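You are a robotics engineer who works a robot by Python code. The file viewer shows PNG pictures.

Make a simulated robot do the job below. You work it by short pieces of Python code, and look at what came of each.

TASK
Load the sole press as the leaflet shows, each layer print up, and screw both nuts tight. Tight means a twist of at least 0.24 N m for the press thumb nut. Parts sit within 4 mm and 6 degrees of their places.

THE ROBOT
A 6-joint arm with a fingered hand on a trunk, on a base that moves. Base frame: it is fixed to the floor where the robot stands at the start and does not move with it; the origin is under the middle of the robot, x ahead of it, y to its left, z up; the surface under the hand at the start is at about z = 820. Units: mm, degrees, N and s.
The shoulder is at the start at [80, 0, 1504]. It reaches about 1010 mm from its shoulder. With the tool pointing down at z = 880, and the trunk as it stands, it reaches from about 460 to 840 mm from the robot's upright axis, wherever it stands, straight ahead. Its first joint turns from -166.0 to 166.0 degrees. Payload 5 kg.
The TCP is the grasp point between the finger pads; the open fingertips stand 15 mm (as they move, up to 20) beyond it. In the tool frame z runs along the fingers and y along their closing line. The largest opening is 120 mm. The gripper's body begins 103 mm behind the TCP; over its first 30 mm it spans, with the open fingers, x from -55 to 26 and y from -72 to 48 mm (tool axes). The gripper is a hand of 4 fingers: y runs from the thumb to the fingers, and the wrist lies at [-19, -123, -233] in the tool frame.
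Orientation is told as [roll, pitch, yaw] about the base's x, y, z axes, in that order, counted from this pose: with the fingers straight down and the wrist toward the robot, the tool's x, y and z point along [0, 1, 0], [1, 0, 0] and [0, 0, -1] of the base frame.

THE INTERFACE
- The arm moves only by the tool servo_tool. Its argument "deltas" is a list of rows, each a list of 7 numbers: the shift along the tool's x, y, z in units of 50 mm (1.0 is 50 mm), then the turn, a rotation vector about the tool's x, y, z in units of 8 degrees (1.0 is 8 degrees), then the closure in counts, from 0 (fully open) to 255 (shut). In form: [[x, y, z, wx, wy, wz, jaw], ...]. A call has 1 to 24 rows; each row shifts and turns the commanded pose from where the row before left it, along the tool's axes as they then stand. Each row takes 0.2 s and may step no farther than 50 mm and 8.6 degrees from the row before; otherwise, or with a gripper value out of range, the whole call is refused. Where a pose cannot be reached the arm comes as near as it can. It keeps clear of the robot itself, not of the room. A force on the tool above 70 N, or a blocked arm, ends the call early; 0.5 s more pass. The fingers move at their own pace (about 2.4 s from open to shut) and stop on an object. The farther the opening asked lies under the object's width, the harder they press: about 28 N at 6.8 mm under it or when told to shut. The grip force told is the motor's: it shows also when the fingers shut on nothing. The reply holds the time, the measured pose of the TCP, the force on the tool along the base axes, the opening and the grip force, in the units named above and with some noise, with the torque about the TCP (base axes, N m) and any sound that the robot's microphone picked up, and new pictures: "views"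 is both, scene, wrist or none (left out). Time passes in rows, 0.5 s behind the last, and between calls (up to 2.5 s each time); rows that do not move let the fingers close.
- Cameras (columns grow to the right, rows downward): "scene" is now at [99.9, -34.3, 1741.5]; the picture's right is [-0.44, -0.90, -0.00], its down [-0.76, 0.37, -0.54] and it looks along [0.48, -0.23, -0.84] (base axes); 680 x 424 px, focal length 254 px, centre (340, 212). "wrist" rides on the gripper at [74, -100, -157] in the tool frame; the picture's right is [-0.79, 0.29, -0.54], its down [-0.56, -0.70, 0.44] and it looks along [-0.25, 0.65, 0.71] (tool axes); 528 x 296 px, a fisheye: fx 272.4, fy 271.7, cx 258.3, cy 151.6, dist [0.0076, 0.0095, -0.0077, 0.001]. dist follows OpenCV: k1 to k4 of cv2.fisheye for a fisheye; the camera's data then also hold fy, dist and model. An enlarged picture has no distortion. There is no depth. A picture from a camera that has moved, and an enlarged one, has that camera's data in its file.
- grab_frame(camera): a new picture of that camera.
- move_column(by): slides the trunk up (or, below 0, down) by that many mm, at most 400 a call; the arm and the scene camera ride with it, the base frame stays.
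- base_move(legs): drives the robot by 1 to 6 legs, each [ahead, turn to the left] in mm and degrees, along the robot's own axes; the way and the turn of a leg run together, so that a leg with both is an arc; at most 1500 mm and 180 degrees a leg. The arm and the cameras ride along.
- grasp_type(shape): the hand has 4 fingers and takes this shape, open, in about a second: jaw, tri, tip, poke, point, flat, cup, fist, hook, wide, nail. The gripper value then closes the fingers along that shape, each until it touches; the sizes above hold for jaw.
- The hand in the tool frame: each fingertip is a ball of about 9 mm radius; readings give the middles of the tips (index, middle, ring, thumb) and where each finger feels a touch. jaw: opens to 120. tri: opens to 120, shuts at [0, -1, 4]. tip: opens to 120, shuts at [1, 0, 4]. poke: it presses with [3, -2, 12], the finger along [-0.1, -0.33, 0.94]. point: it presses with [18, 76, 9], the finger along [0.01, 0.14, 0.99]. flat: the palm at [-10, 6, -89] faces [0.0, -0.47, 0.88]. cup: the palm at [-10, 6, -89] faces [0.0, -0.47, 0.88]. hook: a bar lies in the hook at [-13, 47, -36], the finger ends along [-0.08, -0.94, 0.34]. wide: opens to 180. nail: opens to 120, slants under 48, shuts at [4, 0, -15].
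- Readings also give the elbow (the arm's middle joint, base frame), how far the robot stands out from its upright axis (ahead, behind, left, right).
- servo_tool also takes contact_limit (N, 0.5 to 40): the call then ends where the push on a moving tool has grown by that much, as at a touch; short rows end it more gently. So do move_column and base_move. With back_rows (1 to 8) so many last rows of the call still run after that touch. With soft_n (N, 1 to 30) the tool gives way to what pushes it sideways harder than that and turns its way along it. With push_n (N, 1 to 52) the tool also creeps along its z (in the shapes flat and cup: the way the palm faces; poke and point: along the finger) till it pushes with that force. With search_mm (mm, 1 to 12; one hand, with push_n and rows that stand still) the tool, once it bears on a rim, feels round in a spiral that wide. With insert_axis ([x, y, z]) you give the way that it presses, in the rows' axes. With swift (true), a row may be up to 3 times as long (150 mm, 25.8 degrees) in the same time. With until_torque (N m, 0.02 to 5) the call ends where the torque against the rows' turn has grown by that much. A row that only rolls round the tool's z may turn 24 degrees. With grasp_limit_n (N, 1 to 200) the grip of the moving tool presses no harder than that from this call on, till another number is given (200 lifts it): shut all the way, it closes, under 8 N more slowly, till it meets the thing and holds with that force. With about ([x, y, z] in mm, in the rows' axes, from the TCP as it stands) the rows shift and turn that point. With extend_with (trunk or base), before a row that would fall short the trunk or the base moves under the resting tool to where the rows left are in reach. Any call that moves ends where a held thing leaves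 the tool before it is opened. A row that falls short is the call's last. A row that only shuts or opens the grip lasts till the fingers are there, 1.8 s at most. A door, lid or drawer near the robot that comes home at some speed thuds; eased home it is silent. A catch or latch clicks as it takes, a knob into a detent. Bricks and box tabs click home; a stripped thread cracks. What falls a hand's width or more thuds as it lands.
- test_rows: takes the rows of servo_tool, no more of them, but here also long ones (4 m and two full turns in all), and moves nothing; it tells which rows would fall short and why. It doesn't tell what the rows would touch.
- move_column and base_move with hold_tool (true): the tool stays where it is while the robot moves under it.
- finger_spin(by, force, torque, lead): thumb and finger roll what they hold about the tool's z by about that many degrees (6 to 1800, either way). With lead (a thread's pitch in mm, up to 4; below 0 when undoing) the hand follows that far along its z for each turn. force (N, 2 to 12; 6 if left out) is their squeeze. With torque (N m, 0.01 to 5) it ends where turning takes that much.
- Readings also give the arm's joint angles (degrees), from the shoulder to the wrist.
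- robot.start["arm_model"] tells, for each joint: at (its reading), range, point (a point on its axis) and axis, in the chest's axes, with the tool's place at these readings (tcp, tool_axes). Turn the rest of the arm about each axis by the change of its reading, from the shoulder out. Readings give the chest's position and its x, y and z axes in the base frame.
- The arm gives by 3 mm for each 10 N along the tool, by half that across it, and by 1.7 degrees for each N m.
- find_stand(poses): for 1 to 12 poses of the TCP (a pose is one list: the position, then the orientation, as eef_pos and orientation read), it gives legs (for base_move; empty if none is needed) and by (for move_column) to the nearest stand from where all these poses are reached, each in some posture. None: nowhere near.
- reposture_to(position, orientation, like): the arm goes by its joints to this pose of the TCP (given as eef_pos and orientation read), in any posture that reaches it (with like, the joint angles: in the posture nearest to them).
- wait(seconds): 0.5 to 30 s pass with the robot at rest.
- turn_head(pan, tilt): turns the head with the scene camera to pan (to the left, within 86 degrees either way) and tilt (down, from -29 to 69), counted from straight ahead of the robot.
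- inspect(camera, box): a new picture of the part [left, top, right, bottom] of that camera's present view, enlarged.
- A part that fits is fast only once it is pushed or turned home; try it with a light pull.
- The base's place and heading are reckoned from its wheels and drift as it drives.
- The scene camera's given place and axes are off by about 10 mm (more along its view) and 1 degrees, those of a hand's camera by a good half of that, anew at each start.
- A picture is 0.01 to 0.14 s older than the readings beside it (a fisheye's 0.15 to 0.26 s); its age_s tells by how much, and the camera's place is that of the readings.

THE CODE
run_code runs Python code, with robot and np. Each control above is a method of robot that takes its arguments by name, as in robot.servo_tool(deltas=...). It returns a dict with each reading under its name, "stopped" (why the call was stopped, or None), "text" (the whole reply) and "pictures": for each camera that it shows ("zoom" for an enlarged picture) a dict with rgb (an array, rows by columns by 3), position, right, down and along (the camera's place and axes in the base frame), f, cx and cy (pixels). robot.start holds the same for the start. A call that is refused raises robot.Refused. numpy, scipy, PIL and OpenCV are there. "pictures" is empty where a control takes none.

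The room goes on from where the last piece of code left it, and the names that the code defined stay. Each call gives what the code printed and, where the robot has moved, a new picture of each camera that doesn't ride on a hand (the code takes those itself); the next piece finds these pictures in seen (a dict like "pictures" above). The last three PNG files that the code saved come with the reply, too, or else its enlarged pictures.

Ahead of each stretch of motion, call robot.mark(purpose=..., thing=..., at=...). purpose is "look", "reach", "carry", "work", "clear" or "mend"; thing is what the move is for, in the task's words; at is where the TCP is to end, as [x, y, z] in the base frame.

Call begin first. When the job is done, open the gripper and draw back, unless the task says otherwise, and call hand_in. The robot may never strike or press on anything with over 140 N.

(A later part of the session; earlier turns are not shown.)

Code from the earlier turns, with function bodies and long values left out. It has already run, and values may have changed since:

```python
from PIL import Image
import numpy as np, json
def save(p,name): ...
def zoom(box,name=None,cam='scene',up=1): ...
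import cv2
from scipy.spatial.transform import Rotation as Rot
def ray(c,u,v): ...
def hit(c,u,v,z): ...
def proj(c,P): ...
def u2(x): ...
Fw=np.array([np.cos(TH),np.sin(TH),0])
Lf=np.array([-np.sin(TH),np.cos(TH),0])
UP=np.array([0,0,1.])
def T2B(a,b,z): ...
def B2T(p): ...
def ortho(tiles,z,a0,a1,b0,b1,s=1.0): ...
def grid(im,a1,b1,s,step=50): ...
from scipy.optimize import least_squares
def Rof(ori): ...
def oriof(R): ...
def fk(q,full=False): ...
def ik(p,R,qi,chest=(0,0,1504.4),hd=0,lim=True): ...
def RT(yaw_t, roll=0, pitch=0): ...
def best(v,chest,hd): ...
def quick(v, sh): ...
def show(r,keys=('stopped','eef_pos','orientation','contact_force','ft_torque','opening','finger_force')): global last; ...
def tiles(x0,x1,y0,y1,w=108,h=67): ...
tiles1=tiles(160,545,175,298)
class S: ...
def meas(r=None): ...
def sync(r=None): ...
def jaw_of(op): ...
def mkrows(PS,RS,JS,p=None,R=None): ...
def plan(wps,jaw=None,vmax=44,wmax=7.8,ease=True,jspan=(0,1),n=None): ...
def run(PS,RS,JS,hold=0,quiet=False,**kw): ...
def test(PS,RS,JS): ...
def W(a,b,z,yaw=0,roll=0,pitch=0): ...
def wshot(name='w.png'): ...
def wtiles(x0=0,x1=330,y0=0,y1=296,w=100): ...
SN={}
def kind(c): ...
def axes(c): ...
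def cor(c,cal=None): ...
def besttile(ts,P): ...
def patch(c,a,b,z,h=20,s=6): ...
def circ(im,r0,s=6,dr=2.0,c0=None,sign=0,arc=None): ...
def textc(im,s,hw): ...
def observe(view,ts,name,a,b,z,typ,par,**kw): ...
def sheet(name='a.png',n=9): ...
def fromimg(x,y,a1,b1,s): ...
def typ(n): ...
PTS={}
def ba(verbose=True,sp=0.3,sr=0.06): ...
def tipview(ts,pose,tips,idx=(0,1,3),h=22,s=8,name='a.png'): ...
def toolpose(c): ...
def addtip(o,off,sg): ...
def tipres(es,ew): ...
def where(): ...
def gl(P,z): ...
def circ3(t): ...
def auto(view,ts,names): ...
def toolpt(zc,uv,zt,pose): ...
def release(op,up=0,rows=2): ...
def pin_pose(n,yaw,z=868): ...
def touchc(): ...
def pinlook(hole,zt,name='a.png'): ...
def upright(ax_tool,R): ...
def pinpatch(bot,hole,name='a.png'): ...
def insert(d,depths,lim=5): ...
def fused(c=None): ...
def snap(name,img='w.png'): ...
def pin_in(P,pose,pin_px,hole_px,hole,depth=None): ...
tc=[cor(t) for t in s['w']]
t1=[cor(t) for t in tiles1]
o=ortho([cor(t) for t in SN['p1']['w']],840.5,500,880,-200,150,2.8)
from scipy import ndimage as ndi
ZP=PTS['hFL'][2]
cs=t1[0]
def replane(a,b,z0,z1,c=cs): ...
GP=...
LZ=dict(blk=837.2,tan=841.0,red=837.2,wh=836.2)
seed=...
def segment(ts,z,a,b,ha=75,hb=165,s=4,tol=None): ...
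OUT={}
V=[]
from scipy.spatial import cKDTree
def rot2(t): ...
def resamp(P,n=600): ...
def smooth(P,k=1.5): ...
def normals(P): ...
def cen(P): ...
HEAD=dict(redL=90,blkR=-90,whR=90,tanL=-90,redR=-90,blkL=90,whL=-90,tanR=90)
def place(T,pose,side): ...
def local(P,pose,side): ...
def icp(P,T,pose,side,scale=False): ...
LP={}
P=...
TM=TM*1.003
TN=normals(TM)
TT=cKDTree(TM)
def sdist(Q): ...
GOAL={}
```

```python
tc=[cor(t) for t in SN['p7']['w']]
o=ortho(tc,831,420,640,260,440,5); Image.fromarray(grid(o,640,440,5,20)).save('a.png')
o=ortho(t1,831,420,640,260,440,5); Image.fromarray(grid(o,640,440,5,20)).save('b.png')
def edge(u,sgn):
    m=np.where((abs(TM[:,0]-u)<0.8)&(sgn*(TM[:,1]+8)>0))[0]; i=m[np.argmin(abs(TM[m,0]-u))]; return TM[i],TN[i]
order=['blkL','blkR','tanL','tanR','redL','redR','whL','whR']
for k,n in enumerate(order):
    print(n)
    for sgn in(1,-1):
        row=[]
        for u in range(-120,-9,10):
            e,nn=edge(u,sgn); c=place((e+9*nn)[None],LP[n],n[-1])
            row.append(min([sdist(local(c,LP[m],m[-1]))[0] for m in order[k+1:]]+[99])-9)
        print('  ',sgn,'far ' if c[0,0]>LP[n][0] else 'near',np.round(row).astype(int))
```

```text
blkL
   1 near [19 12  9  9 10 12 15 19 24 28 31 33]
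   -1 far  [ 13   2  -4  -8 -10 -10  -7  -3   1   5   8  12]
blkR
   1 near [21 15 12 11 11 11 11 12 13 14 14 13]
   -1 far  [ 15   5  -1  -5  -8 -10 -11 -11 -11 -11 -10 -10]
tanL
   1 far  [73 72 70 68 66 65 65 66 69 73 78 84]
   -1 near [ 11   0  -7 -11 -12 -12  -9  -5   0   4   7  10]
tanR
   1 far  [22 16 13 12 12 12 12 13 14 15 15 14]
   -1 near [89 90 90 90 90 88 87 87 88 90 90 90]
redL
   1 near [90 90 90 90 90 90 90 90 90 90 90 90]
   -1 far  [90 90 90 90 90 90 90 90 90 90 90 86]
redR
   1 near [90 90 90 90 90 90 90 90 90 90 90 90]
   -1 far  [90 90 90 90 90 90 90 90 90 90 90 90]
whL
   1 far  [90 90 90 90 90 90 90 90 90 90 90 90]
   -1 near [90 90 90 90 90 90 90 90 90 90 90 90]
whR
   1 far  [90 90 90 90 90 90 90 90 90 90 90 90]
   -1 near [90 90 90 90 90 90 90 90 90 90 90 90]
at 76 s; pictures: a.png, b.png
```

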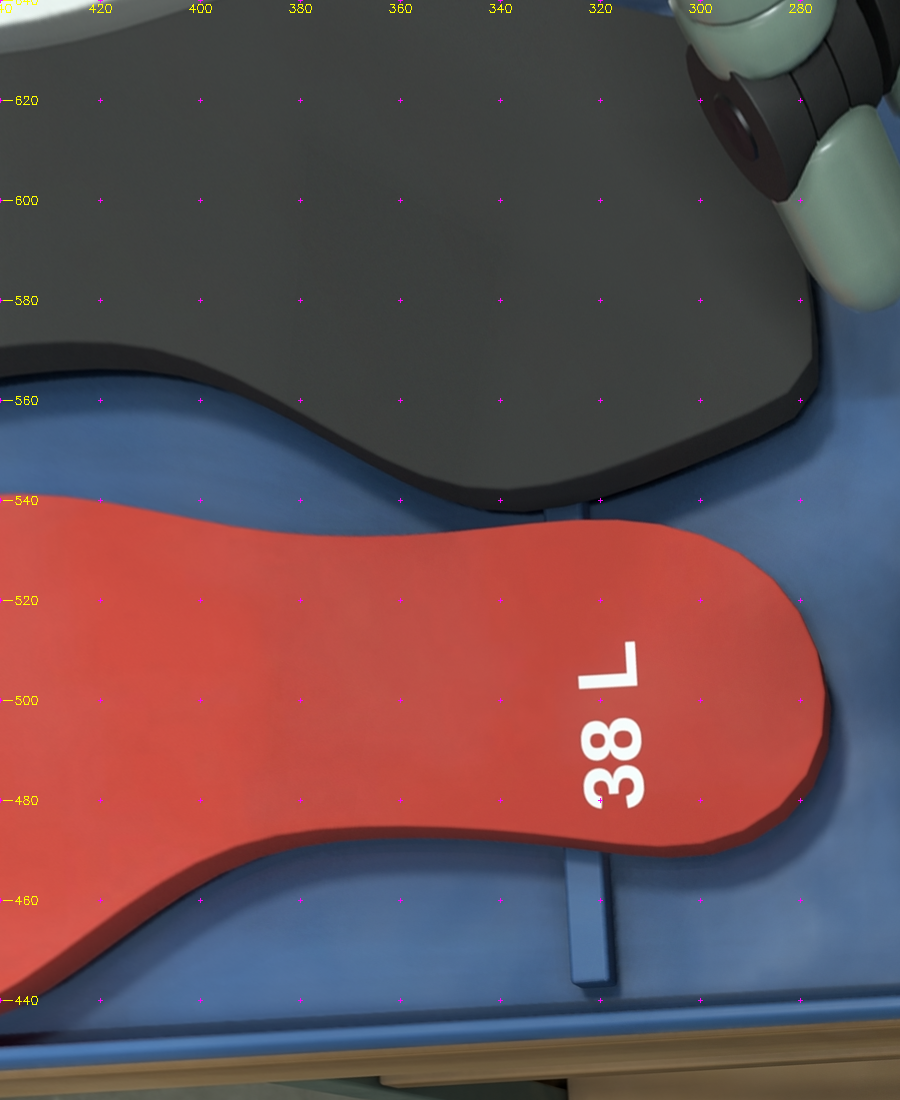

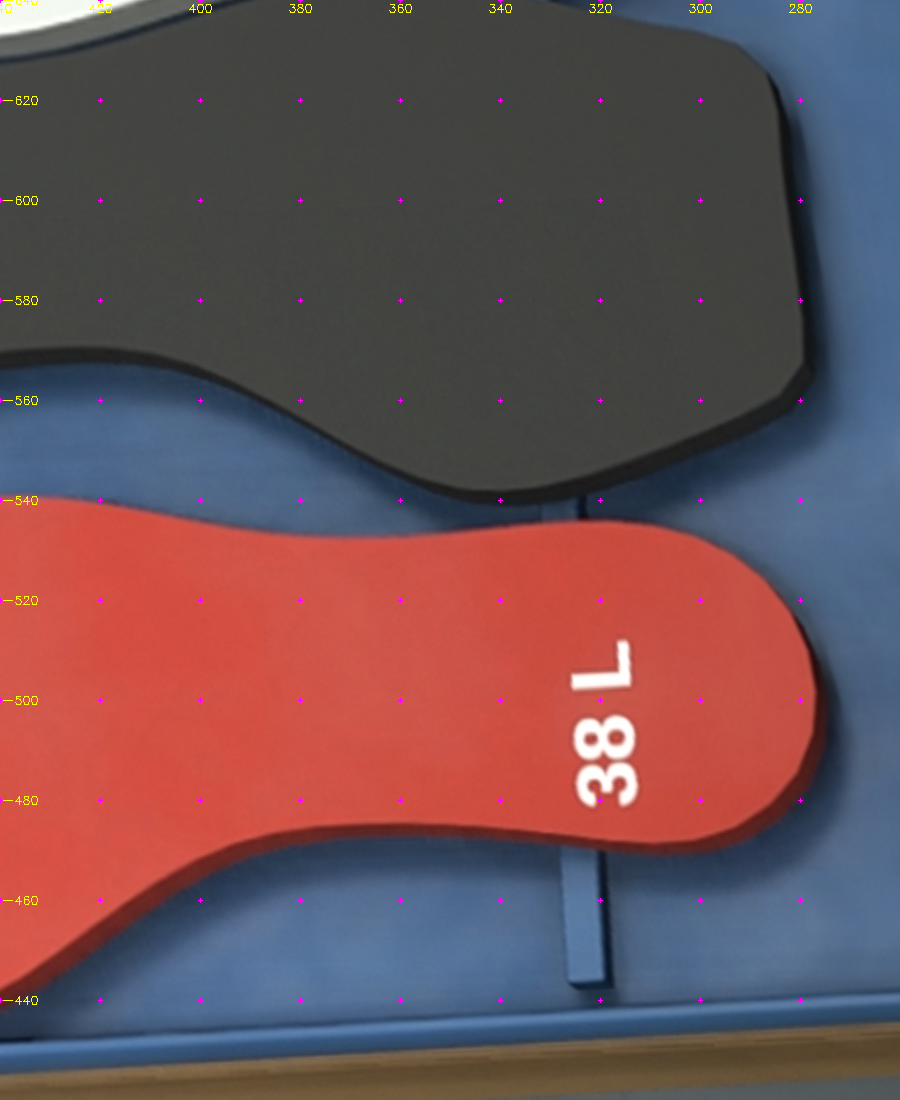

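```python
THK=dict(blk=6.0,tan=9.0,red=6.0,wh=5.0)
MTB=np.array([Fw,Lf,UP]).T   # table -> base
def lframe(x):  # x: a,b,z(top),heading,roll,pitch -> origin,R in base
    return T2B(*x[:3]),MTB@Rot.from_euler('ZYX',[x[3],x[5],x[4]],degrees=True).as_matrix()
def lpars(o,R):
    e=Rot.from_matrix(MTB.T@R).as_euler('ZYX',degrees=True); return np.r_[B2T(o),e[0],e[2],e[1]]
def sample(ts,P):
    """colour at 3D points (n,m,3), each row from its best tile"""
    n=len(P); mid=P[:,P.shape[1]//2]; best=np.full(n,-1e9); bi=np.zeros(n,int)
    for k,c in enumerate(ts):
        uv=proj(c,mid); H,Wd=c['rgb'].shape[:2]; m=np.minimum(np.minimum(uv[:,0],Wd-uv[:,0]),np.minimum(uv[:,1],H-uv[:,1]))
        m=np.where((mid-c['position'])@c['along']>0,m,-1e9); sc=np.where(m>25,np.minimum(m,120)*c['f']/1000+25,m)
        u=sc>best; best[u]=sc[u]; bi[u]=k
    out=np.zeros(P.shape)
    for k in set(bi):
        c=ts[k]; m=bi==k; uv=proj(c,P[m]).astype(np.float32)
        out[m]=cv2.remap(c['rgb'],uv[...,0],uv[...,1],cv2.INTER_LINEAR)
    return out,best>12
def colok(name,c):
    r,g,b=c.T; mx=c.max(1); mn=c.min(1)
    if name=='blk': return (mx<105)&(mx-mn<16)&(mx>28)
    if name=='red': return (r>1.7*g)&(r>80)
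    if name=='tan': return (r>120)&(r>b*1.2)&(g>0.78*r)&(r>=g)
    if name=='wh': return (mn>135)&(mx-mn<26)
    if name=='wood': return (r>80)&(r>b*1.45)&(g>0.6*r)&(g<0.88*r)
def fitlayer(views,name,x0,sig=(20,20,0.7,10,0.3,0.3),ws=(6,4,2.5,1.5,1.0),img='a.png',T=None,mask=None):
    col,side=name[:-1],name[-1]; T=(TM if T is None else T)*[1,1 if side=='L' else -1]; N=normals(T); T=T[::2];N=N[::2]
    T3=np.c_[T,np.zeros(len(T))]; N3=np.c_[N,np.zeros(len(T))]; x=np.array(x0,float); th=THK[col]
    for w in ws:
        o,R=lframe(x); obs=[]
        for vi,ts in enumerate(views):
            C=np.array(ts[0]['position']); P=T3@R.T+o; Nw=N3@R.T; vw=C-P
            slope=(vw*Nw).sum(1)/(vw@R[:,2])   # >0: the side face shows
            Q=T3.copy()
            if col=='blk': Q[slope>0,2]=-th
            d=np.arange(-w-1,w+1.01,0.1); Pq=Q@R.T+o
            pr,ok=sample(ts,Pq[:,None]+d[None,:,None]*Nw[:,None])
            pr=255*(pr/255)**0.6; g=ndi.gaussian_filter1d(pr,3,axis=1,order=1)
            m=np.linalg.norm(g,axis=2)
            if col!='blk': m=np.where((slope>0.05)[:,None],np.maximum(-g.sum(2),0)/1.7,m)
            m=m*np.exp(-0.5*(d/(1.2*w))**2); m[:,:10]=0; m[:,-10:]=0; k=m.argmax(1); dk=d[k]
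            ins,_=sample(ts,(P+(dk-2.5)[:,None]*Nw)[:,None]+np.array([-1.5,0,.5])[None,:,None]*Nw[:,None])
            ok&=colok(col,ins[:,0])&colok(col,ins[:,2])&(m.max(1)>0.6)&(abs(dk)<w-0.05)
            if mask is not None: ok&=mask(vi,T)
            E=Pq+dk[:,None]*Nw; D=E-C
            obs.append((C,D[ok],Q[ok],N3[ok],ok))
        def f(y):
            o,R=lframe(y); r=[]
            for C,D,Q,Nn,_ in obs:
                c=R.T@(C-o); dd=D@R; t=(Q[:,2]-c[2])/dd[:,2]; r.append((((c+dd*t[:,None])-Q)*Nn).sum(1)/max(0.25,w/4))
            return np.r_[np.concatenate(r)]
        def F(y):
            r=f(y); return np.r_[np.sign(r)*np.sqrt(np.log1p(r**2))*0.5,(y-x0)/np.array(sig)]
        s=least_squares(F,x,x_scale=[1,1,1,.5,.5,.5]); x=s.x
    r=f(x)*0.25; sd=np.sqrt(np.diag(np.linalg.inv(s.jac.T@s.jac)))
    print(name,'fit',x,'+-',sd,'n',[len(o[1]) for o in obs],'med',np.median(abs(r)).round(2))
    if img:
        o,R=lframe(x); ims=[]; sc=4; U,Vv=np.meshgrid(np.arange(-155,130,1/sc),np.arange(80,-80,-1/sc))
        for ts,ob in zip(views,obs):
            Pw=o+U[...,None]*R[:,0]+Vv[...,None]*R[:,1]; acc=np.zeros(Pw.shape); wt=np.zeros(U.shape)+1e-9
            for c in ts:
                uv=proj(c,Pw).astype(np.float32); H,Wd=c['rgb'].shape[:2]
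                ww=np.clip(np.minimum(np.minimum(uv[...,0],Wd-1-uv[...,0]),np.minimum(uv[...,1],H-1-uv[...,1])),0,40)
                acc+=cv2.remap(c['rgb'],uv[...,0],uv[...,1],cv2.INTER_LINEAR)*ww[...,None]; wt+=ww
            im=(255*(acc/wt[...,None]/255)**0.8).astype(np.uint8)
            for t,k in zip(T,ob[4]): cv2.circle(im,(int(round((t[0]+155)*sc)),int(round((80-t[1])*sc))),1,(0,255,0) if k else (255,0,255),-1)
            ims.append(im)
        Image.fromarray(np.vstack(ims)).save(img)
    return x
def X6(n): return np.r_[LP[n][:2],LZ[n[:-1]],LP[n][2],0,0]
x=fitlayer([t1,[cor(t) for t in SN['p7']['w']]],'blkR',X6('blkR'),sig=(20,20,3,10,.3,.3))
def grip_plan(n,x,uc,clear=(1.5,3.5)):
    """tool pose for the three-finger grip: two fingers on the far edge, thumb on the near one"""
    pose=np.r_[x[:2],x[3]]; sd=n[-1]
    sg=1 if place(edge(uc,1)[0][None],pose,sd)[0,0]>place(edge(uc,-1)[0][None],pose,sd)[0,0] else -1
    F=np.array([place((lambda e:(e[0]+9*e[1])[None])(edge(u,sg)),pose,sd)[0] for u in(uc-11,uc+11)])
    t=F[1]-F[0]; t/=np.linalg.norm(t); y=np.array([t[1],-t[0]]); y*=np.sign(y[0]); M=F.mean(0)
    ds=np.arange(40,130,0.1); sdv=sdist(local(M-ds[:,None]*y,pose,sd)); D=ds[np.argmax(sdv>=9)]
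    th=local((M-D*y)[None],pose,sd); nn=TN[TT.query(th)[1]][0]; yl=local((M-y)[None],pose,sd)[0]-local(M[None],pose,sd)[0]
    op=D-18+sum(clear); c=M+y*clear[0]-y*(op+18)/2; yaw=np.degrees(np.arctan2(y[1],y[0]))
    print(n,'width',round(D-18,1),'opening',round(op,1),'centre',c,'yaw',round(yaw,1),'thumb slant',np.degrees(np.arccos(nn@yl)).round(0))
    return c,yaw,op
for uc in(-40,-35,-31,-27): c,yaw,op=grip_plan('blkL',X6('blkL'),uc)
```

```text
blkR fit [595.4  391.5  834.11 -82.97  -1.04   0.11] +- [0.14 0.13 0.21 0.08 0.13 0.06] n [270, 213] med 0.24
blkL width 57.0 opening 62.0 centre [ 751.81 -369.25] yaw -0.7 thumb slant 7.0
blkL width 58.2 opening 63.2 centre [ 751.42 -363.44] yaw -2.5 thumb slant 12.0
blkL width 60.1 opening 65.1 centre [ 750.74 -358.44] yaw -4.0 thumb slant 20.0
blkL width 63.2 opening 68.2 centre [ 749.68 -352.97] yaw -5.8 thumb slant 29.0
at 76 s; pictures: a.png
```

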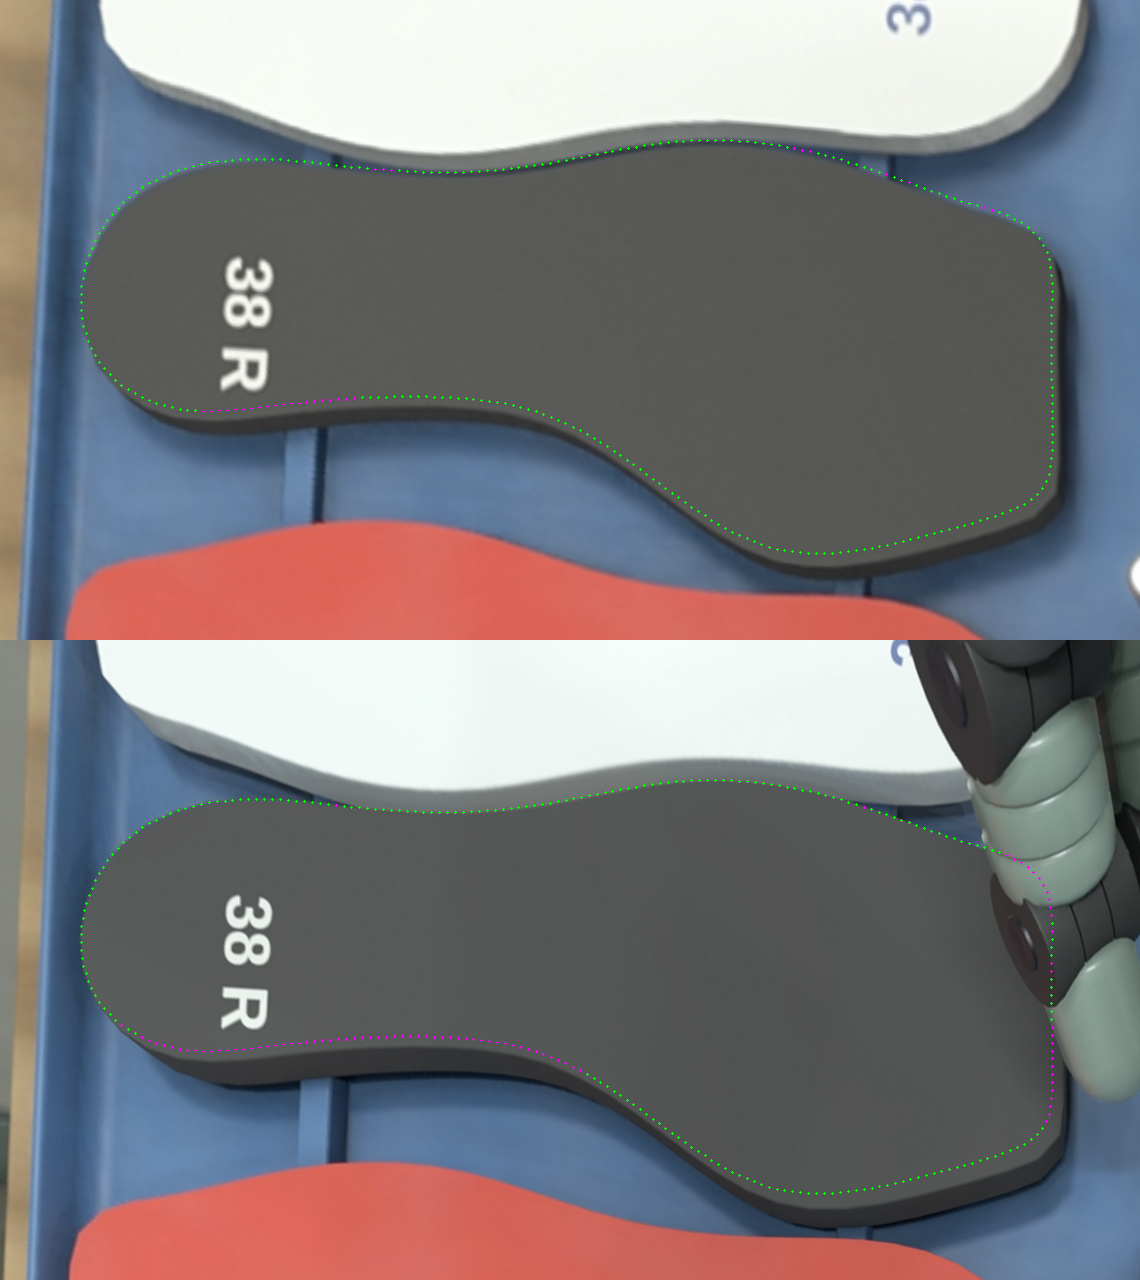

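```python
import inspect as _i
def fitlayer(views,name,x0,sig=(20,20,0.7,10,0.3,0.3),ws=(6,4,2.5,1.5,1.0),img='a.png',T=None,mask=None):
    col,side=name[:-1],name[-1]; T=(TM if T is None else T)*[1,1 if side=='L' else -1]; N=normals(T); T=T[::2];N=N[::2]
    T3=np.c_[T,np.zeros(len(T))]; N3=np.c_[N,np.zeros(len(T))]; x=np.array(x0,float)
    for w in ws:
        o,R=lframe(x); obs=[]
        for vi,ts in enumerate(views):
            C=np.array(ts[0]['position']); P=T3@R.T+o; Nw=N3@R.T; vw=C-P
            slope=(vw*Nw).sum(1)/(vw@R[:,2])   # >0: the side face shows
            d=np.arange(-w-2.5,w+1.01,0.1)
            pr,ok=sample(ts,P[:,None]+d[None,:,None]*Nw[:,None])
            pr=255*(pr/255)**0.6; g=ndi.gaussian_filter1d(pr,3,axis=1,order=1)
            m=np.linalg.norm(g,axis=2)
            m=np.where((slope>0.08)[:,None],np.maximum(-g.sum(2),0)/1.7,m)
            m[:,:25]=0; m[:,-10:]=0
            # the innermost clear edge
            pk=(m>=np.roll(m,1,1))&(m>=np.roll(m,-1,1))&(m>np.maximum(0.8,0.3*m.max(1))[:,None]); k=pk.argmax(1); dk=d[k]
            ins,_=sample(ts,(P+(dk-2.5)[:,None]*Nw)[:,None]+np.array([-1.5,0,1.])[None,:,None]*Nw[:,None])
            ok&=colok(col,ins[:,0])&colok(col,ins[:,2])&pk.any(1)&(abs(dk)<w-0.05)
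            if mask is not None: ok&=mask(vi,T)
            E=P+dk[:,None]*Nw; obs.append((C,(E-C)[ok],T3[ok],N3[ok],ok))
        def f(y):
            o,R=lframe(y); r=[]
            for C,D,Q,Nn,_ in obs:
                c=R.T@(C-o); dd=D@R; t=(Q[:,2]-c[2])/dd[:,2]; r.append((((c+dd*t[:,None])-Q)*Nn).sum(1)/max(0.25,w/4))
            return np.concatenate(r)
        def F(y):
            r=f(y); return np.r_[np.sign(r)*np.sqrt(np.log1p(r**2))*0.5,(y-x0)/np.array(sig)]
        s=least_squares(F,x,x_scale=[1,1,1,.5,.5,.5]); x=s.x
    r=f(x)*0.25; sd=np.sqrt(np.diag(np.linalg.inv(s.jac.T@s.jac)))
    print(name,'fit',x,'+-',sd,'n',[len(o[1]) for o in obs],'med',np.median(abs(r)).round(2))
    if img:
        o,R=lframe(x); ims=[]; sc=4; U,Vv=np.meshgrid(np.arange(-160,135,1/sc),np.arange(80,-80,-1/sc))
        for ts,ob in zip(views,obs):
            Pw=o+U[...,None]*R[:,0]+Vv[...,None]*R[:,1]; acc=np.zeros(Pw.shape); wt=np.zeros(U.shape)+1e-9
            for c in ts:
                uv=proj(c,Pw).astype(np.float32); H,Wd=c['rgb'].shape[:2]
                ww=np.clip(np.minimum(np.minimum(uv[...,0],Wd-1-uv[...,0]),np.minimum(uv[...,1],H-1-uv[...,1])),0,40)
                acc+=cv2.remap(c['rgb'],uv[...,0],uv[...,1],cv2.INTER_LINEAR)*ww[...,None]; wt+=ww
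            im=(255*(acc/wt[...,None]/255)**0.8).astype(np.uint8)
            for t,k in zip(T,ob[4]): cv2.circle(im,(int(round((t[0]+160)*sc)),int(round((80-t[1])*sc))),1,(0,255,0) if k else (255,0,255),-1)
            ims.append(im)
        Image.fromarray(np.vstack(ims)).save(img)
    return x
def thickness(ts,name,x):
    side=name[-1]; T=TM*[1,1 if side=='L' else -1]; N=normals(T); o,R=lframe(x); C=np.array(ts[0]['position'])
    P=np.c_[T,0*T[:,0]]@R.T+o; Nw=np.c_[N,0*T[:,0]]@R.T; sl=((C-P)*Nw).sum(1)/((C-P)@R[:,2]); m=sl>0.6*sl.max()
    d=np.arange(-3,16,0.1); pr,ok=sample(ts,P[m][:,None]-d[None,:,None]*R[:,2])
    g=np.median(np.linalg.norm(ndi.gaussian_filter1d(255*(pr[ok]/255)**0.6,3,axis=1,order=1),axis=2),0)
    a=d[d<2][g[d<2].argmax()]; b=d[d>3][g[d>3].argmax()]; return round(b-a,2)
w3=[cor(t) for t in SN['p3']['w']]; w7=[cor(t) for t in SN['p7']['w']]; w1=[cor(t) for t in SN['p1']['w']]; w2=[cor(t) for t in SN['p2']['w']]
for n,ts in(('redL',w3),('whR',w3),('tanL',w3),('blkR',w3),('blkR',w7)):
    x=fitlayer([ts],n,X6(n),sig=(20,20,3,10,.1,.1),img='a.png' if ts is w7 else None); print('  thickness',thickness(ts,n,x))
for n in order:
    x=fitlayer([t1],n,X6(n),sig=(20,20,5,10,.1,.1),img=None); print('  thickness',thickness(t1,n,x))
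```

```text
redL fit [492.68 408.73 839.36  89.71  -0.18  -0.01] +- [0.13 0.17 0.2  0.06 0.07 0.07] n [300] med 0.09
  thickness 7.1
whR fit [675.55 418.86 839.71  96.37  -0.2    0.01] +- [0.4  0.31 0.29 0.12 0.06 0.07] n [276] med 0.11
  thickness 4.5
tanL fit [772.33 396.37 842.64 -90.57   0.23  -0.01] +- [0.93 0.66 0.52 0.16 0.05 0.08] n [232] med 0.09
  thickness 9.0
blkR fit [591.76 387.79 838.85 -83.44   0.18   0.08] +- [0.23 0.17 0.22 0.08 0.07 0.05] n [299] med 0.09
  thickness 7.1
blkR fit [590.81 387.54 837.46 -83.35   0.18  -0.07] +- [0.19 0.17 0.23 0.07 0.08 0.06] n [274] med 0.08
  thickness 7.2
blkL fit [ 739.94 -327.57  842.29   90.62   -0.12   -0.08] +- [0.43 0.26 0.62 0.06 0.08 0.07] n [297] med 0.09
  thickness 7.2
blkR fit [590.05 387.04 840.78 -83.27   0.1   -0.12] +- [0.3  0.28 0.58 0.06 0.08 0.08] n [300] med 0.08
  thickness 7.1
tanL fit [773.19 397.24 843.53 -90.13   0.22  -0.09] +- [0.46 0.29 0.61 0.08 0.07 0.08] n [300] med 0.09
  thickness 9.2
tanR fit [ 534.   -341.28  846.24   97.52   -0.14   -0.14] +- [0.25 0.24 0.57 0.05 0.09 0.08] n [300] med 0.09
  thickness 8.8
redL fit [490.69 407.62 842.28  89.86  -0.17   0.12] +- [0.22 0.31 0.57 0.05 0.08 0.09] n [300] med 0.1
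  thickness 7.0
redR fit [ 838.44 -347.15  842.95  -82.44    0.2     0.04] +- [0.51 0.29 0.61 0.08 0.07 0.08] n [300] med 0.09
  thickness 6.9
whL fit [ 633.05 -361.25  843.88  -89.34    0.11    0.13] +- [0.34 0.28 0.61 0.06 0.08 0.08] n [300] med 0.09
  thickness 7.2
whR fit [674.11 418.12 842.16  96.7   -0.18   0.17] +- [0.39 0.34 0.64 0.07 0.08 0.08] n [300] med 0.1
  thickness 7.2
at 76 s; pictures: a.png
```

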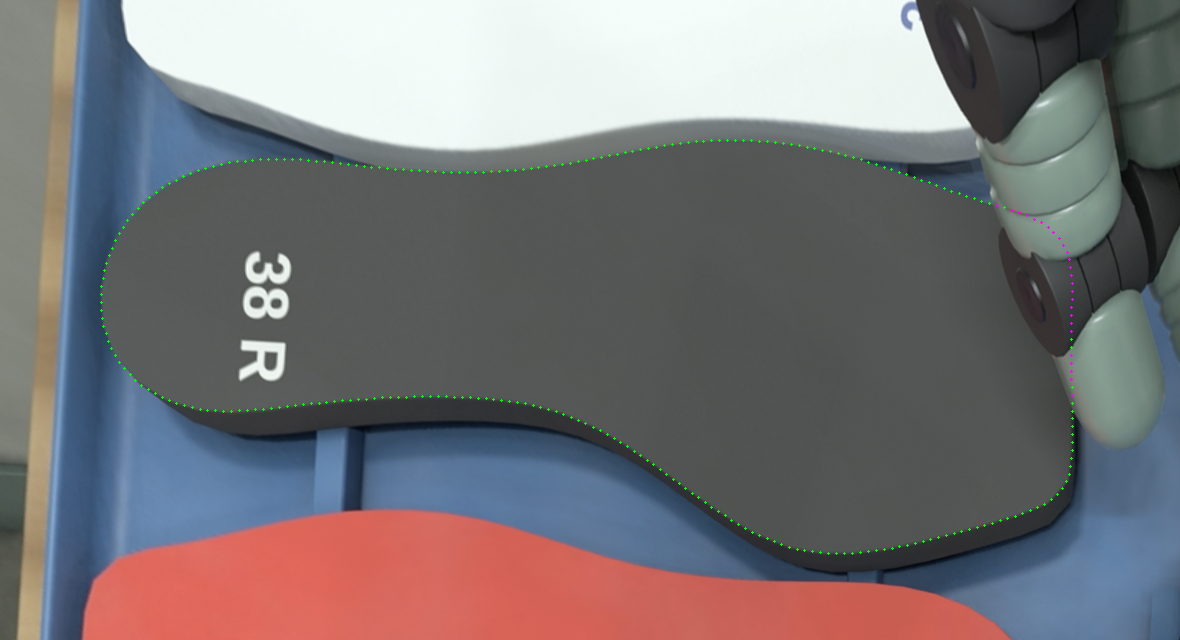

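```python
THK=dict(blk=7.,tan=9.,red=7.,wh=7.); LZ=dict(blk=837.2,tan=839.2,red=837.2,wh=837.2)
TM=TM*1.004+normals(TM)*0.15; TN=normals(TM); TT=cKDTree(TM)
LX={}
for n in order: LX[n]=fitlayer([t1],n,X6(n),sig=(20,20,.05,10,.05,.05),img=None); LP[n]=LX[n][[0,1,3]]
for sd in'LR':
    pins=np.array([GP[sd+k] for k in('bo','bi','ho','hi')]+[PTS['hF'+sd][:2],PTS['hB'+sd][:2]]); rad=np.array([4,4,4,4,6,6])
    s=least_squares(lambda x:sdist(local(pins,x[:3],sd))-rad-x[3],[*GOAL[sd],2]); GOAL[sd]=s.x[:3]; print(sd,s.x,s.fun)
c,yaw,op=grip_plan('blkL',LX['blkL'],-32)
robot.mark(purpose='clear',thing='fourth locating pin',at=list(S.p+[0,0,35]))
r=release(26)
robot.mark(purpose='reach',thing='left black layer',at=list(T2B(*c,839)))
PITCH=1.5
R=RT(yaw,0,PITCH); print('thumb/finger heights',(R@[0,-40,2.7])[2],(R@[0,40,4.7])[2])
pl=plan([(S.p+[0,0,18],S.R),(S.p+T2B(-2,-8,42),RT(-5)),W(772,-235,912,-4),(T2B(c[0],c[1]+8,882),R),(T2B(*c,866),R)],jaw=jaw_of(op),jspan=(0.3,0.8)); print(test(*pl))
r=run(*pl,hold=2); print(r['fingertips'],r['joint angles'])
s=snap('p8'); ws=[cor(t) for t in s['w']]
x=fitlayer([ws],'blkL',LX['blkL'],sig=(20,20,3,10,.2,.2))
```

```text
blkL fit [ 743.53 -329.73  837.21   90.59   -0.04    0.01] +- [0.05 0.07 0.05 0.05 0.04 0.04] n [296] med 0.09
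blkR fit [591.89 388.83 837.19 -83.25  -0.02  -0.06] +- [0.04 0.08 0.05 0.04 0.04 0.04] n [300] med 0.1
tanL fit [776.43 399.43 839.2  -90.06   0.06  -0.03] +- [0.05 0.07 0.05 0.05 0.04 0.04] n [300] med 0.09
tanR fit [ 537.06 -344.35  839.22   97.4    -0.06    0.07] +- [0.05 0.08 0.05 0.05 0.05 0.04] n [300] med 0.18
redL fit [492.63 410.26 837.2   89.92  -0.04   0.01] +- [0.04 0.07 0.05 0.04 0.05 0.04] n [300] med 0.1
redR fit [ 843.23 -349.78  837.22  -82.55    0.09   -0.06] +- [0.06 0.08 0.05 0.05 0.04 0.04] n [300] med 0.12
whL fit [ 636.8  -364.39  837.22  -89.44    0.07   -0.06] +- [0.05 0.08 0.05 0.04 0.05 0.04] n [300] med 0.1
whR fit [677.17 420.75 837.2   96.77  -0.06   0.03] +- [0.05 0.08 0.05 0.05 0.04 0.04] n [300] med 0.09
L [671.44  34.17  -2.84   1.94] [-0.03 -0.08 -0.21 -0.18  0.23  0.26]
R [672.87 -83.24   4.11   1.89] [-0.16 -0.22 -0.15 -0.08  0.26  0.34]
blkL width 60.4 opening 65.4 centre [ 750.94 -359.19] yaw -3.8 thumb slant 20.0
{'stopped': None, 'eef_pos': [650.0, -450.3, 870.8], 'orientation': [1.5, -6.3, -31.7], 'contact_force': [-0.3, -0.3, 0.3], 'ft_torque': [0.0, 0.02, 0.01], 'opening': 26.3, 'finger_force': 0.1} T [ 783.6 -106.1  870.8]
thumb/finger heights -1.6519968451190785 -5.745467359700045
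every row is in reach
fingertips at the last pose, as now bent (base frame): [[532.0, -662.0, 861.0], [521.0, -683.0, 860.0], [484.0, -686.0, 931.0], [487.0, -650.0, 862.0]]
{'stopped': None, 'eef_pos': [508.0, -661.2, 865.9], 'orientation': [0.1, 1.5, -30.6], 'contact_force': [0.0, 0.7, 0.8], 'ft_torque': [0.0, -0.02, 0.0], 'opening': 63.1, 'finger_force': 0.0} T [ 752.8 -358.5  865.9]
  off command by [ 1.98 -0.24 -0.1 ]
[[11.9, 40.9, 4.5], [-10.9, 41.7, 5.3], [-33.3, -8.3, -65.2], [0.0, -41.6, 4.4]] [41.2, 36.0, 0.0, 64.7, 20.7, -71.8, -36.6]
p8 pose T [ 752.88 -358.62  866.45] ori [ 0.05  1.57 -3.65] minus command [1.95 0.57 0.45] eef-cam [-0.15  0.23 -1.1 ]
blkL fit [ 744.28 -329.92  835.41   90.75   -0.12   -0.05] +- [0.08 0.1  0.19 0.08 0.18 0.12] n [208] med 0.09
at 80 s; pictures: scene, w.png, a.png
```

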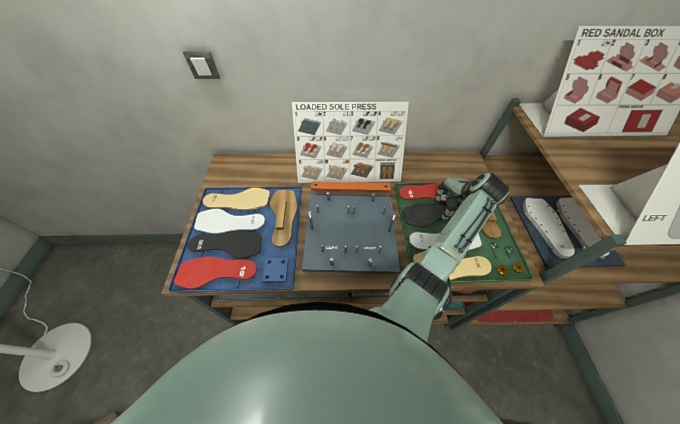

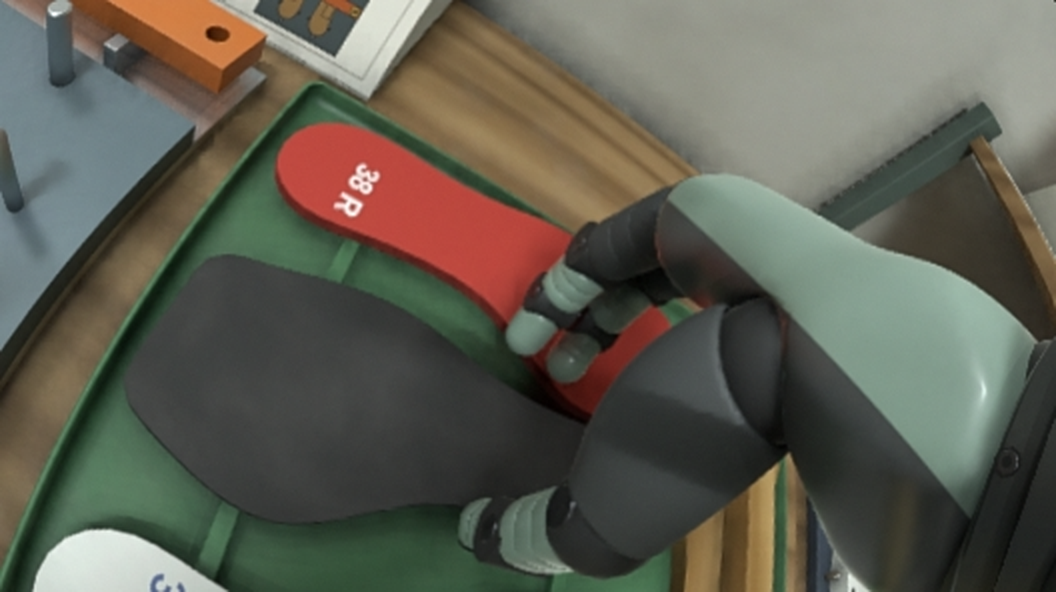

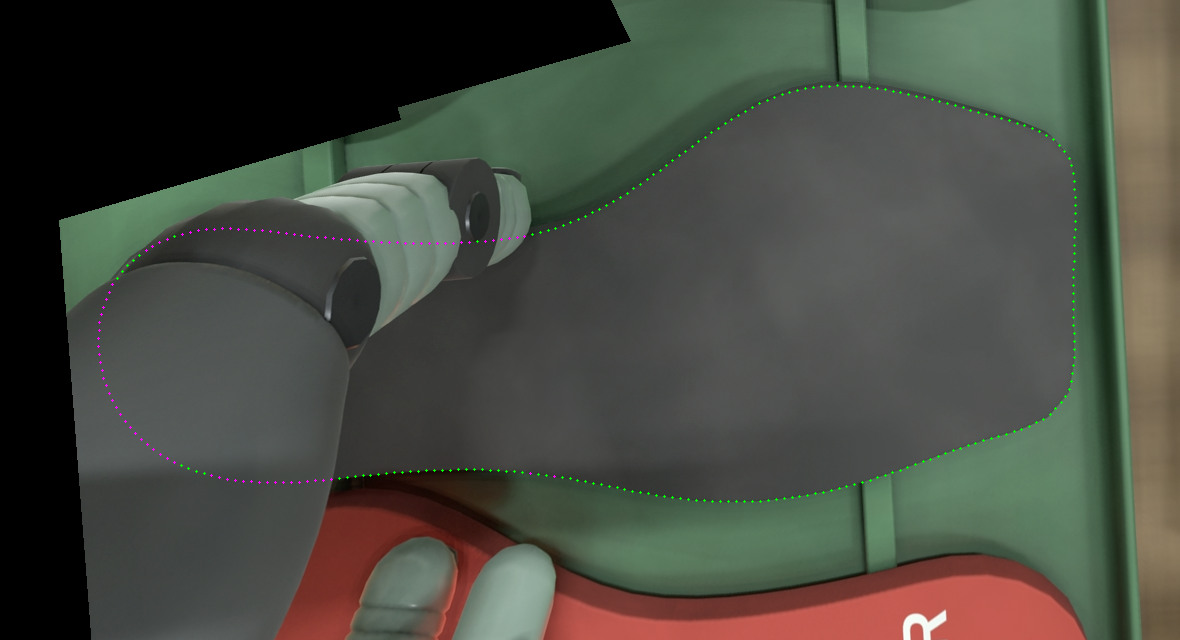

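```python
PITCH=-1.0
S.p=s['pose'][0].copy()
c,yaw,op=grip_plan('blkL',x,-32); R=RT(yaw,0,PITCH)
r=run(*plan([(T2B(*c,851),R)],n=2))
PS=[T2B(*c,z) for z in(847,843,840,838,836,834)]
r=run(PS,[R]*len(PS),[S.jaw]*len(PS),contact_limit=3); print(r['fingertips']); print(fused()[0][2])
```

```text
blkL width 60.4 opening 65.4 centre [ 751.76 -359.36] yaw -3.7 thumb slant 20.0
{'stopped': None, 'eef_pos': [506.0, -662.9, 851.4], 'orientation': [-0.1, -1.2, -30.7], 'contact_force': [0.7, 0.3, -0.2], 'ft_torque': [-0.01, 0.0, -0.01], 'opening': 63.1, 'finger_force': 0.2} T [ 751.8 -360.9  851.4]
  off command by [-0.68 -1.42  0.4 ]
{'stopped': "stopped in row 2: the force on the tool changed by as much as was asked; the commanded pose now lies on the row's line, as far along as the tool got", 'eef_pos': [506.6, -662.8, 850.8], 'orientation': [-0.1, -1.2, -30.7], 'contact_force': [0.3, 0.2, 0.7], 'ft_torque': [-0.04, 0.01, -0.03], 'opening': 63.1, 'finger_force': 0.0} T [ 752.3 -360.6  850.8]
  > touch: [-, [-15.5, 44.4, 12.4], -, -]
[[11.9, 40.9, 4.5], [-11.6, 41.3, 5.3], [-33.3, -8.3, -65.2], [0.4, -42.9, 4.8]]
850.5890303954716
at 81 s; pictures: scene
```

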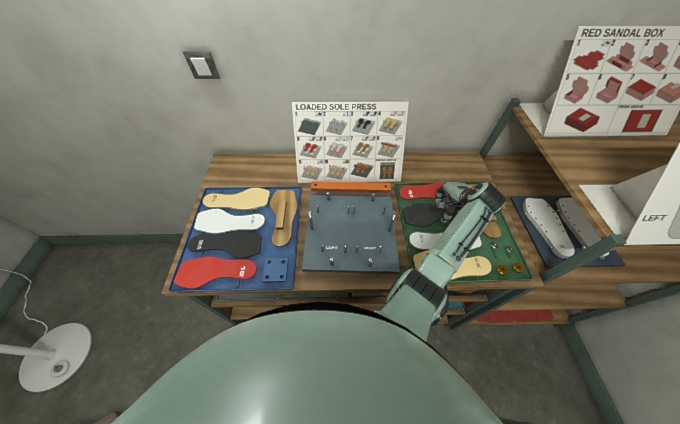

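```python
s=snap('p9'); ws=[cor(t) for t in s['w']]; p,R=s['pose']
x=fitlayer([ws],'blkL',x,sig=(20,20,3,10,.2,.2),img=None)
xr=fitlayer([ws],'redR',LX['redR'],sig=(20,20,3,10,.2,.2),img='b.png')
def clearances(p,R,tips,X):
    for i,nm in((0,'index'),(1,'middle'),(3,'thumb')):
        P=B2T(p+R@np.array(tips[i])); print(nm,P,{n:(round(float(sdist(local(P[None,:2],v[[0,1,3]],n[-1]))[0]-9),1)) for n,v in X.items()})
clearances(p,R,last['fingertips'],dict(blkL=x,redR=xr))
z=zoom([225,130,325,230],'a.png',cam='wrist',up=2)
```

```text
p9 pose T [ 751.96 -360.44  850.59] ori [-0.12 -1.16 -3.71] minus command [-0.33  0.13 -0.21] eef-cam [ 0.65 -0.25  0.42]
blkL fit [ 743.63 -329.77  836.02   90.53   -0.1     0.08] +- [0.09 0.1  0.2  0.08 0.17 0.12] n [205] med 0.02
redR fit [ 842.86 -350.3   836.26  -82.58    0.08   -0.07] +- [0.59 0.17 0.56 0.18 0.12 0.16] n [169] med 0.0
index [ 793.63 -351.23  846.9 ] {'blkL': 1.8, 'redR': 6.3}
middle [ 792.52 -374.71  846.15] {'blkL': 2.1, 'redR': -3.8}
thumb [ 709.28 -357.28  844.92] {'blkL': 3.7, 'redR': 79.8}
at 81 s; pictures: w.png, b.png, a.png
```

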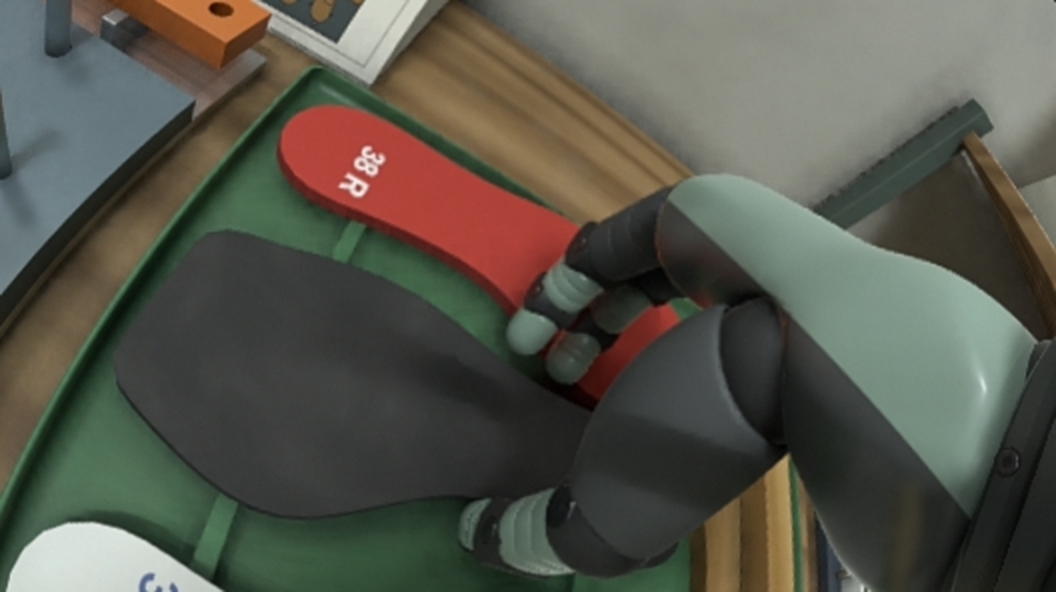

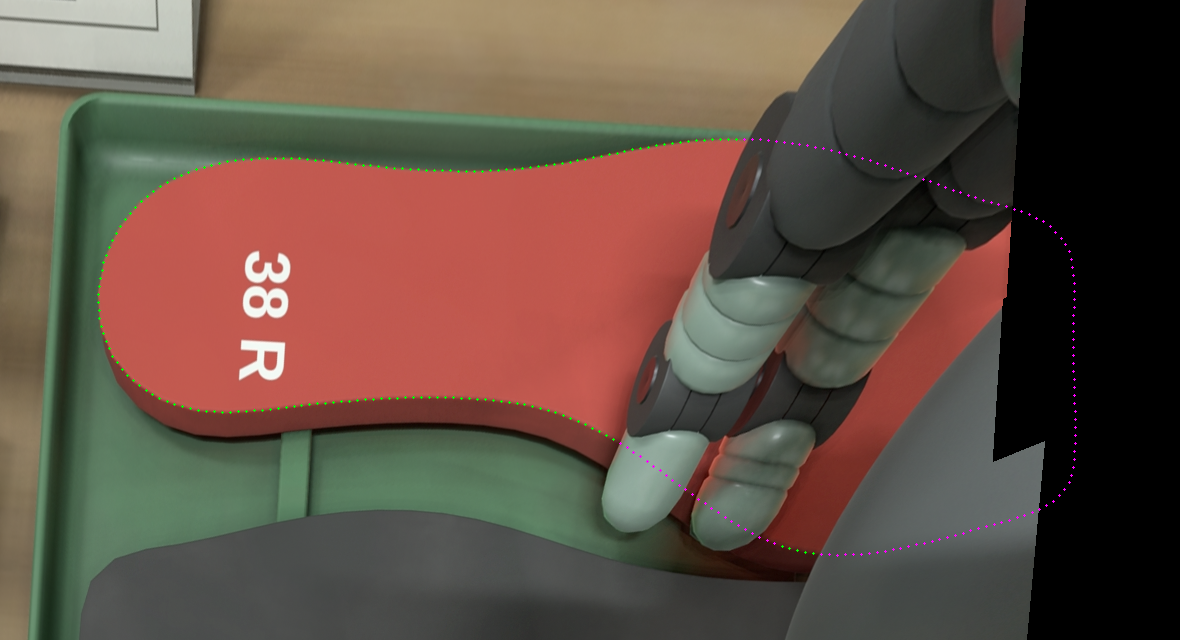

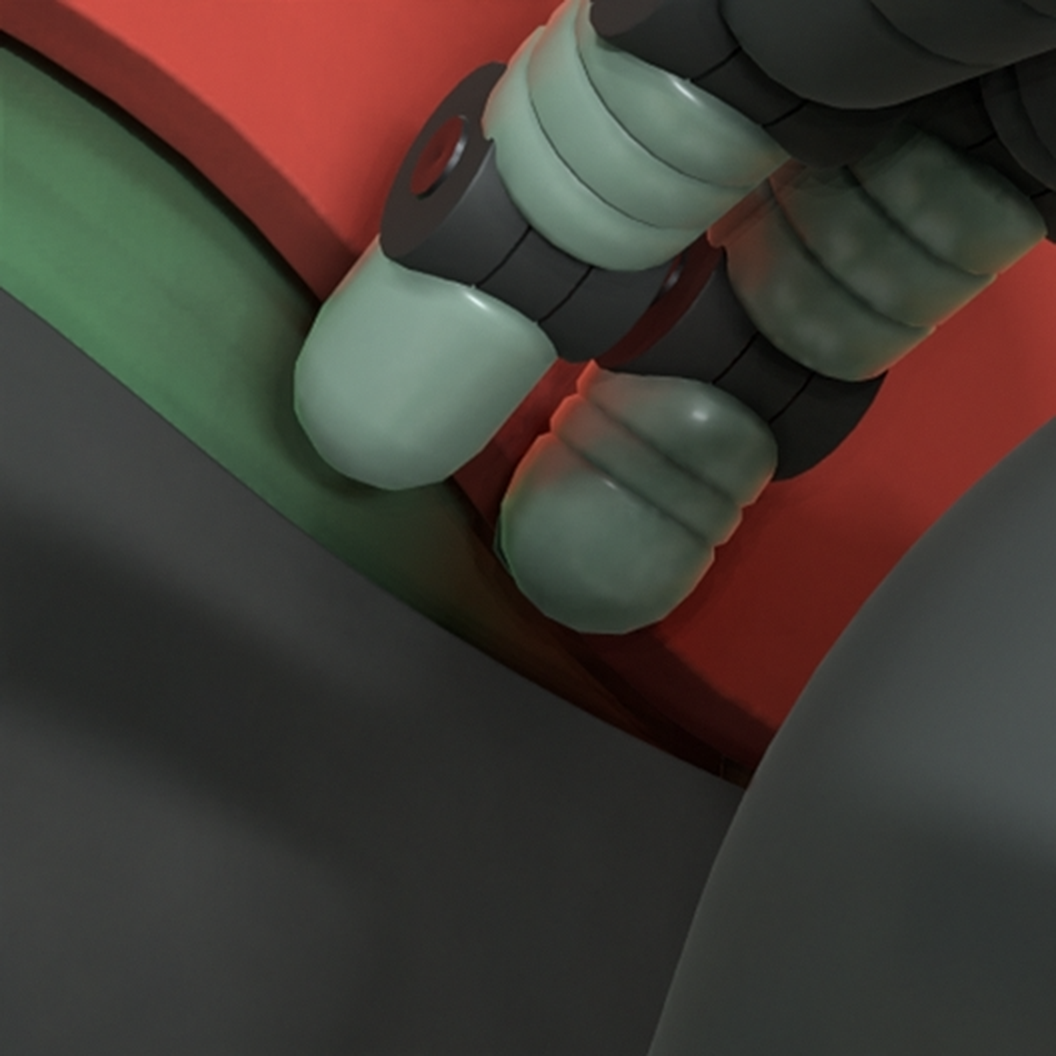

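```python
S.p=s['pose'][0].copy(); c=B2T(S.p)[:2]+[-3,4]; R=RT(-4.5,0,PITCH)
PS=[T2B(*c,z) for z in(850.5,847,843,840,838,836,834)]
r=run(PS,[R]*len(PS),[S.jaw]*len(PS),contact_limit=4); print(r['fingertips']); print(fused()[0][2])
```

```text
{'stopped': "stopped in row 5: the force on the tool changed by as much as was asked; the commanded pose now lies on the row's line, as far along as the tool got", 'eef_pos': [504.5, -656.5, 843.5], 'orientation': [0.3, -1.0, -31.1], 'contact_force': [0.7, -0.2, 0.7], 'ft_torque': [-0.01, -0.05, 0.01], 'opening': 65.9, 'finger_force': 0.1} T [ 747.6 -355.9  843.5]
  > touch: [[10.7, 35.3, 6.7], [-12.2, 36.9, 7.1], -, -]
[[11.6, 41.6, 4.9], [-11.4, 41.7, 4.4], [-33.3, -8.3, -65.2], [0.4, -42.9, 4.8]]
843.9606357033263
at 83 s; pictures: scene
```

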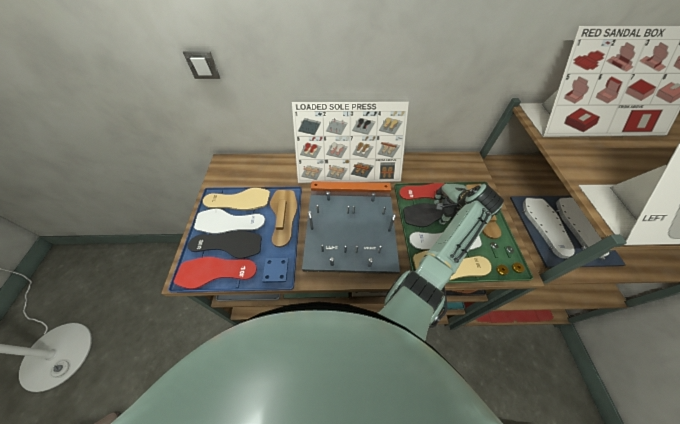

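```python
c=B2T(S.p)[:2]+[2.2,0]; R=S.R
PS=[T2B(*c,z) for z in(843.5,841,839,837.5,836,834)]
r=run(PS,[R]*len(PS),[S.jaw]*len(PS),contact_limit=4); print(r['fingertips']); print(fused()[0][2])
```

```text
{'stopped': "stopped in row 4: the force on the tool changed by as much as was asked; the commanded pose now lies on the row's line, as far along as the tool got", 'eef_pos': [506.8, -657.5, 844.6], 'orientation': [0.4, -1.1, -31.1], 'contact_force': [-0.2, 0.6, 0.3], 'ft_torque': [-0.06, 0.01, 0.03], 'opening': 64.7, 'finger_force': 0.0} T [ 750.1 -355.8  844.6]
  > touch: [-, [-13.5, 52.7, 6.9], -, -]
[[10.9, 41.1, 5.3], [-12.3, 41.8, 5.4], [-33.3, -8.3, -65.2], [0.4, -42.9, 4.8]]
844.3061255507671
at 84 s; pictures: scene
```

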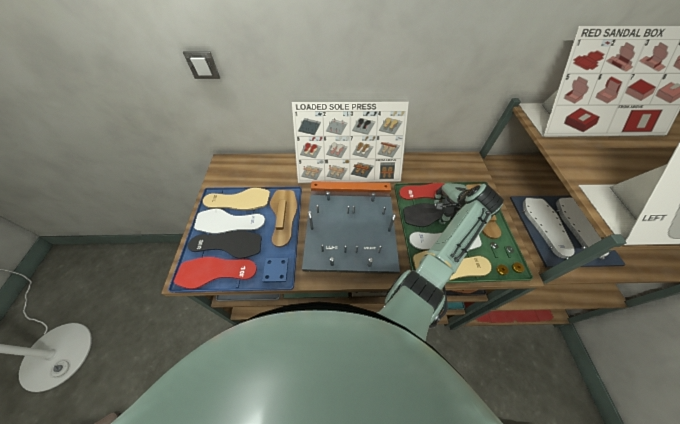

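```python
robot.mark(purpose='work',thing='left black layer (ease it off its neighbour)',at=list(S.p+T2B(-4,0,-6)))
c=B2T(S.p)[:2]; R=S.R
PS=[T2B(c[0]-3,c[1],844.6),T2B(c[0]-6.5,c[1],844.6),T2B(c[0]-6.5,c[1],844.6),T2B(c[0]-4,c[1],844)]+[T2B(c[0]-3.8,c[1],z) for z in(841,839,837.5,836,834)]
r=run(PS,[R]*len(PS),[S.jaw]*len(PS),contact_limit=5); print(r['fingertips']); print(fused()[0][2])
```

```text
{'stopped': "stopped in row 9: the force on the tool changed by as much as was asked; the commanded pose now lies on the row's line, as far along as the tool got", 'eef_pos': [502.6, -655.7, 839.6], 'orientation': [0.3, -0.9, -31.2], 'contact_force': [0.4, 0.2, 1.0], 'ft_torque': [0.03, 0.04, -0.02], 'opening': 64.6, 'finger_force': 0.1} T [ 745.5 -356.1  839.6]
  > touch: [-, -, -, [5.0, -48.1, 14.3]]
[[10.9, 41.1, 5.3], [-11.0, 40.8, 4.9], [-33.3, -8.3, -65.2], [0.4, -42.9, 4.8]]
839.7891745262698
at 86 s; pictures: scene
```

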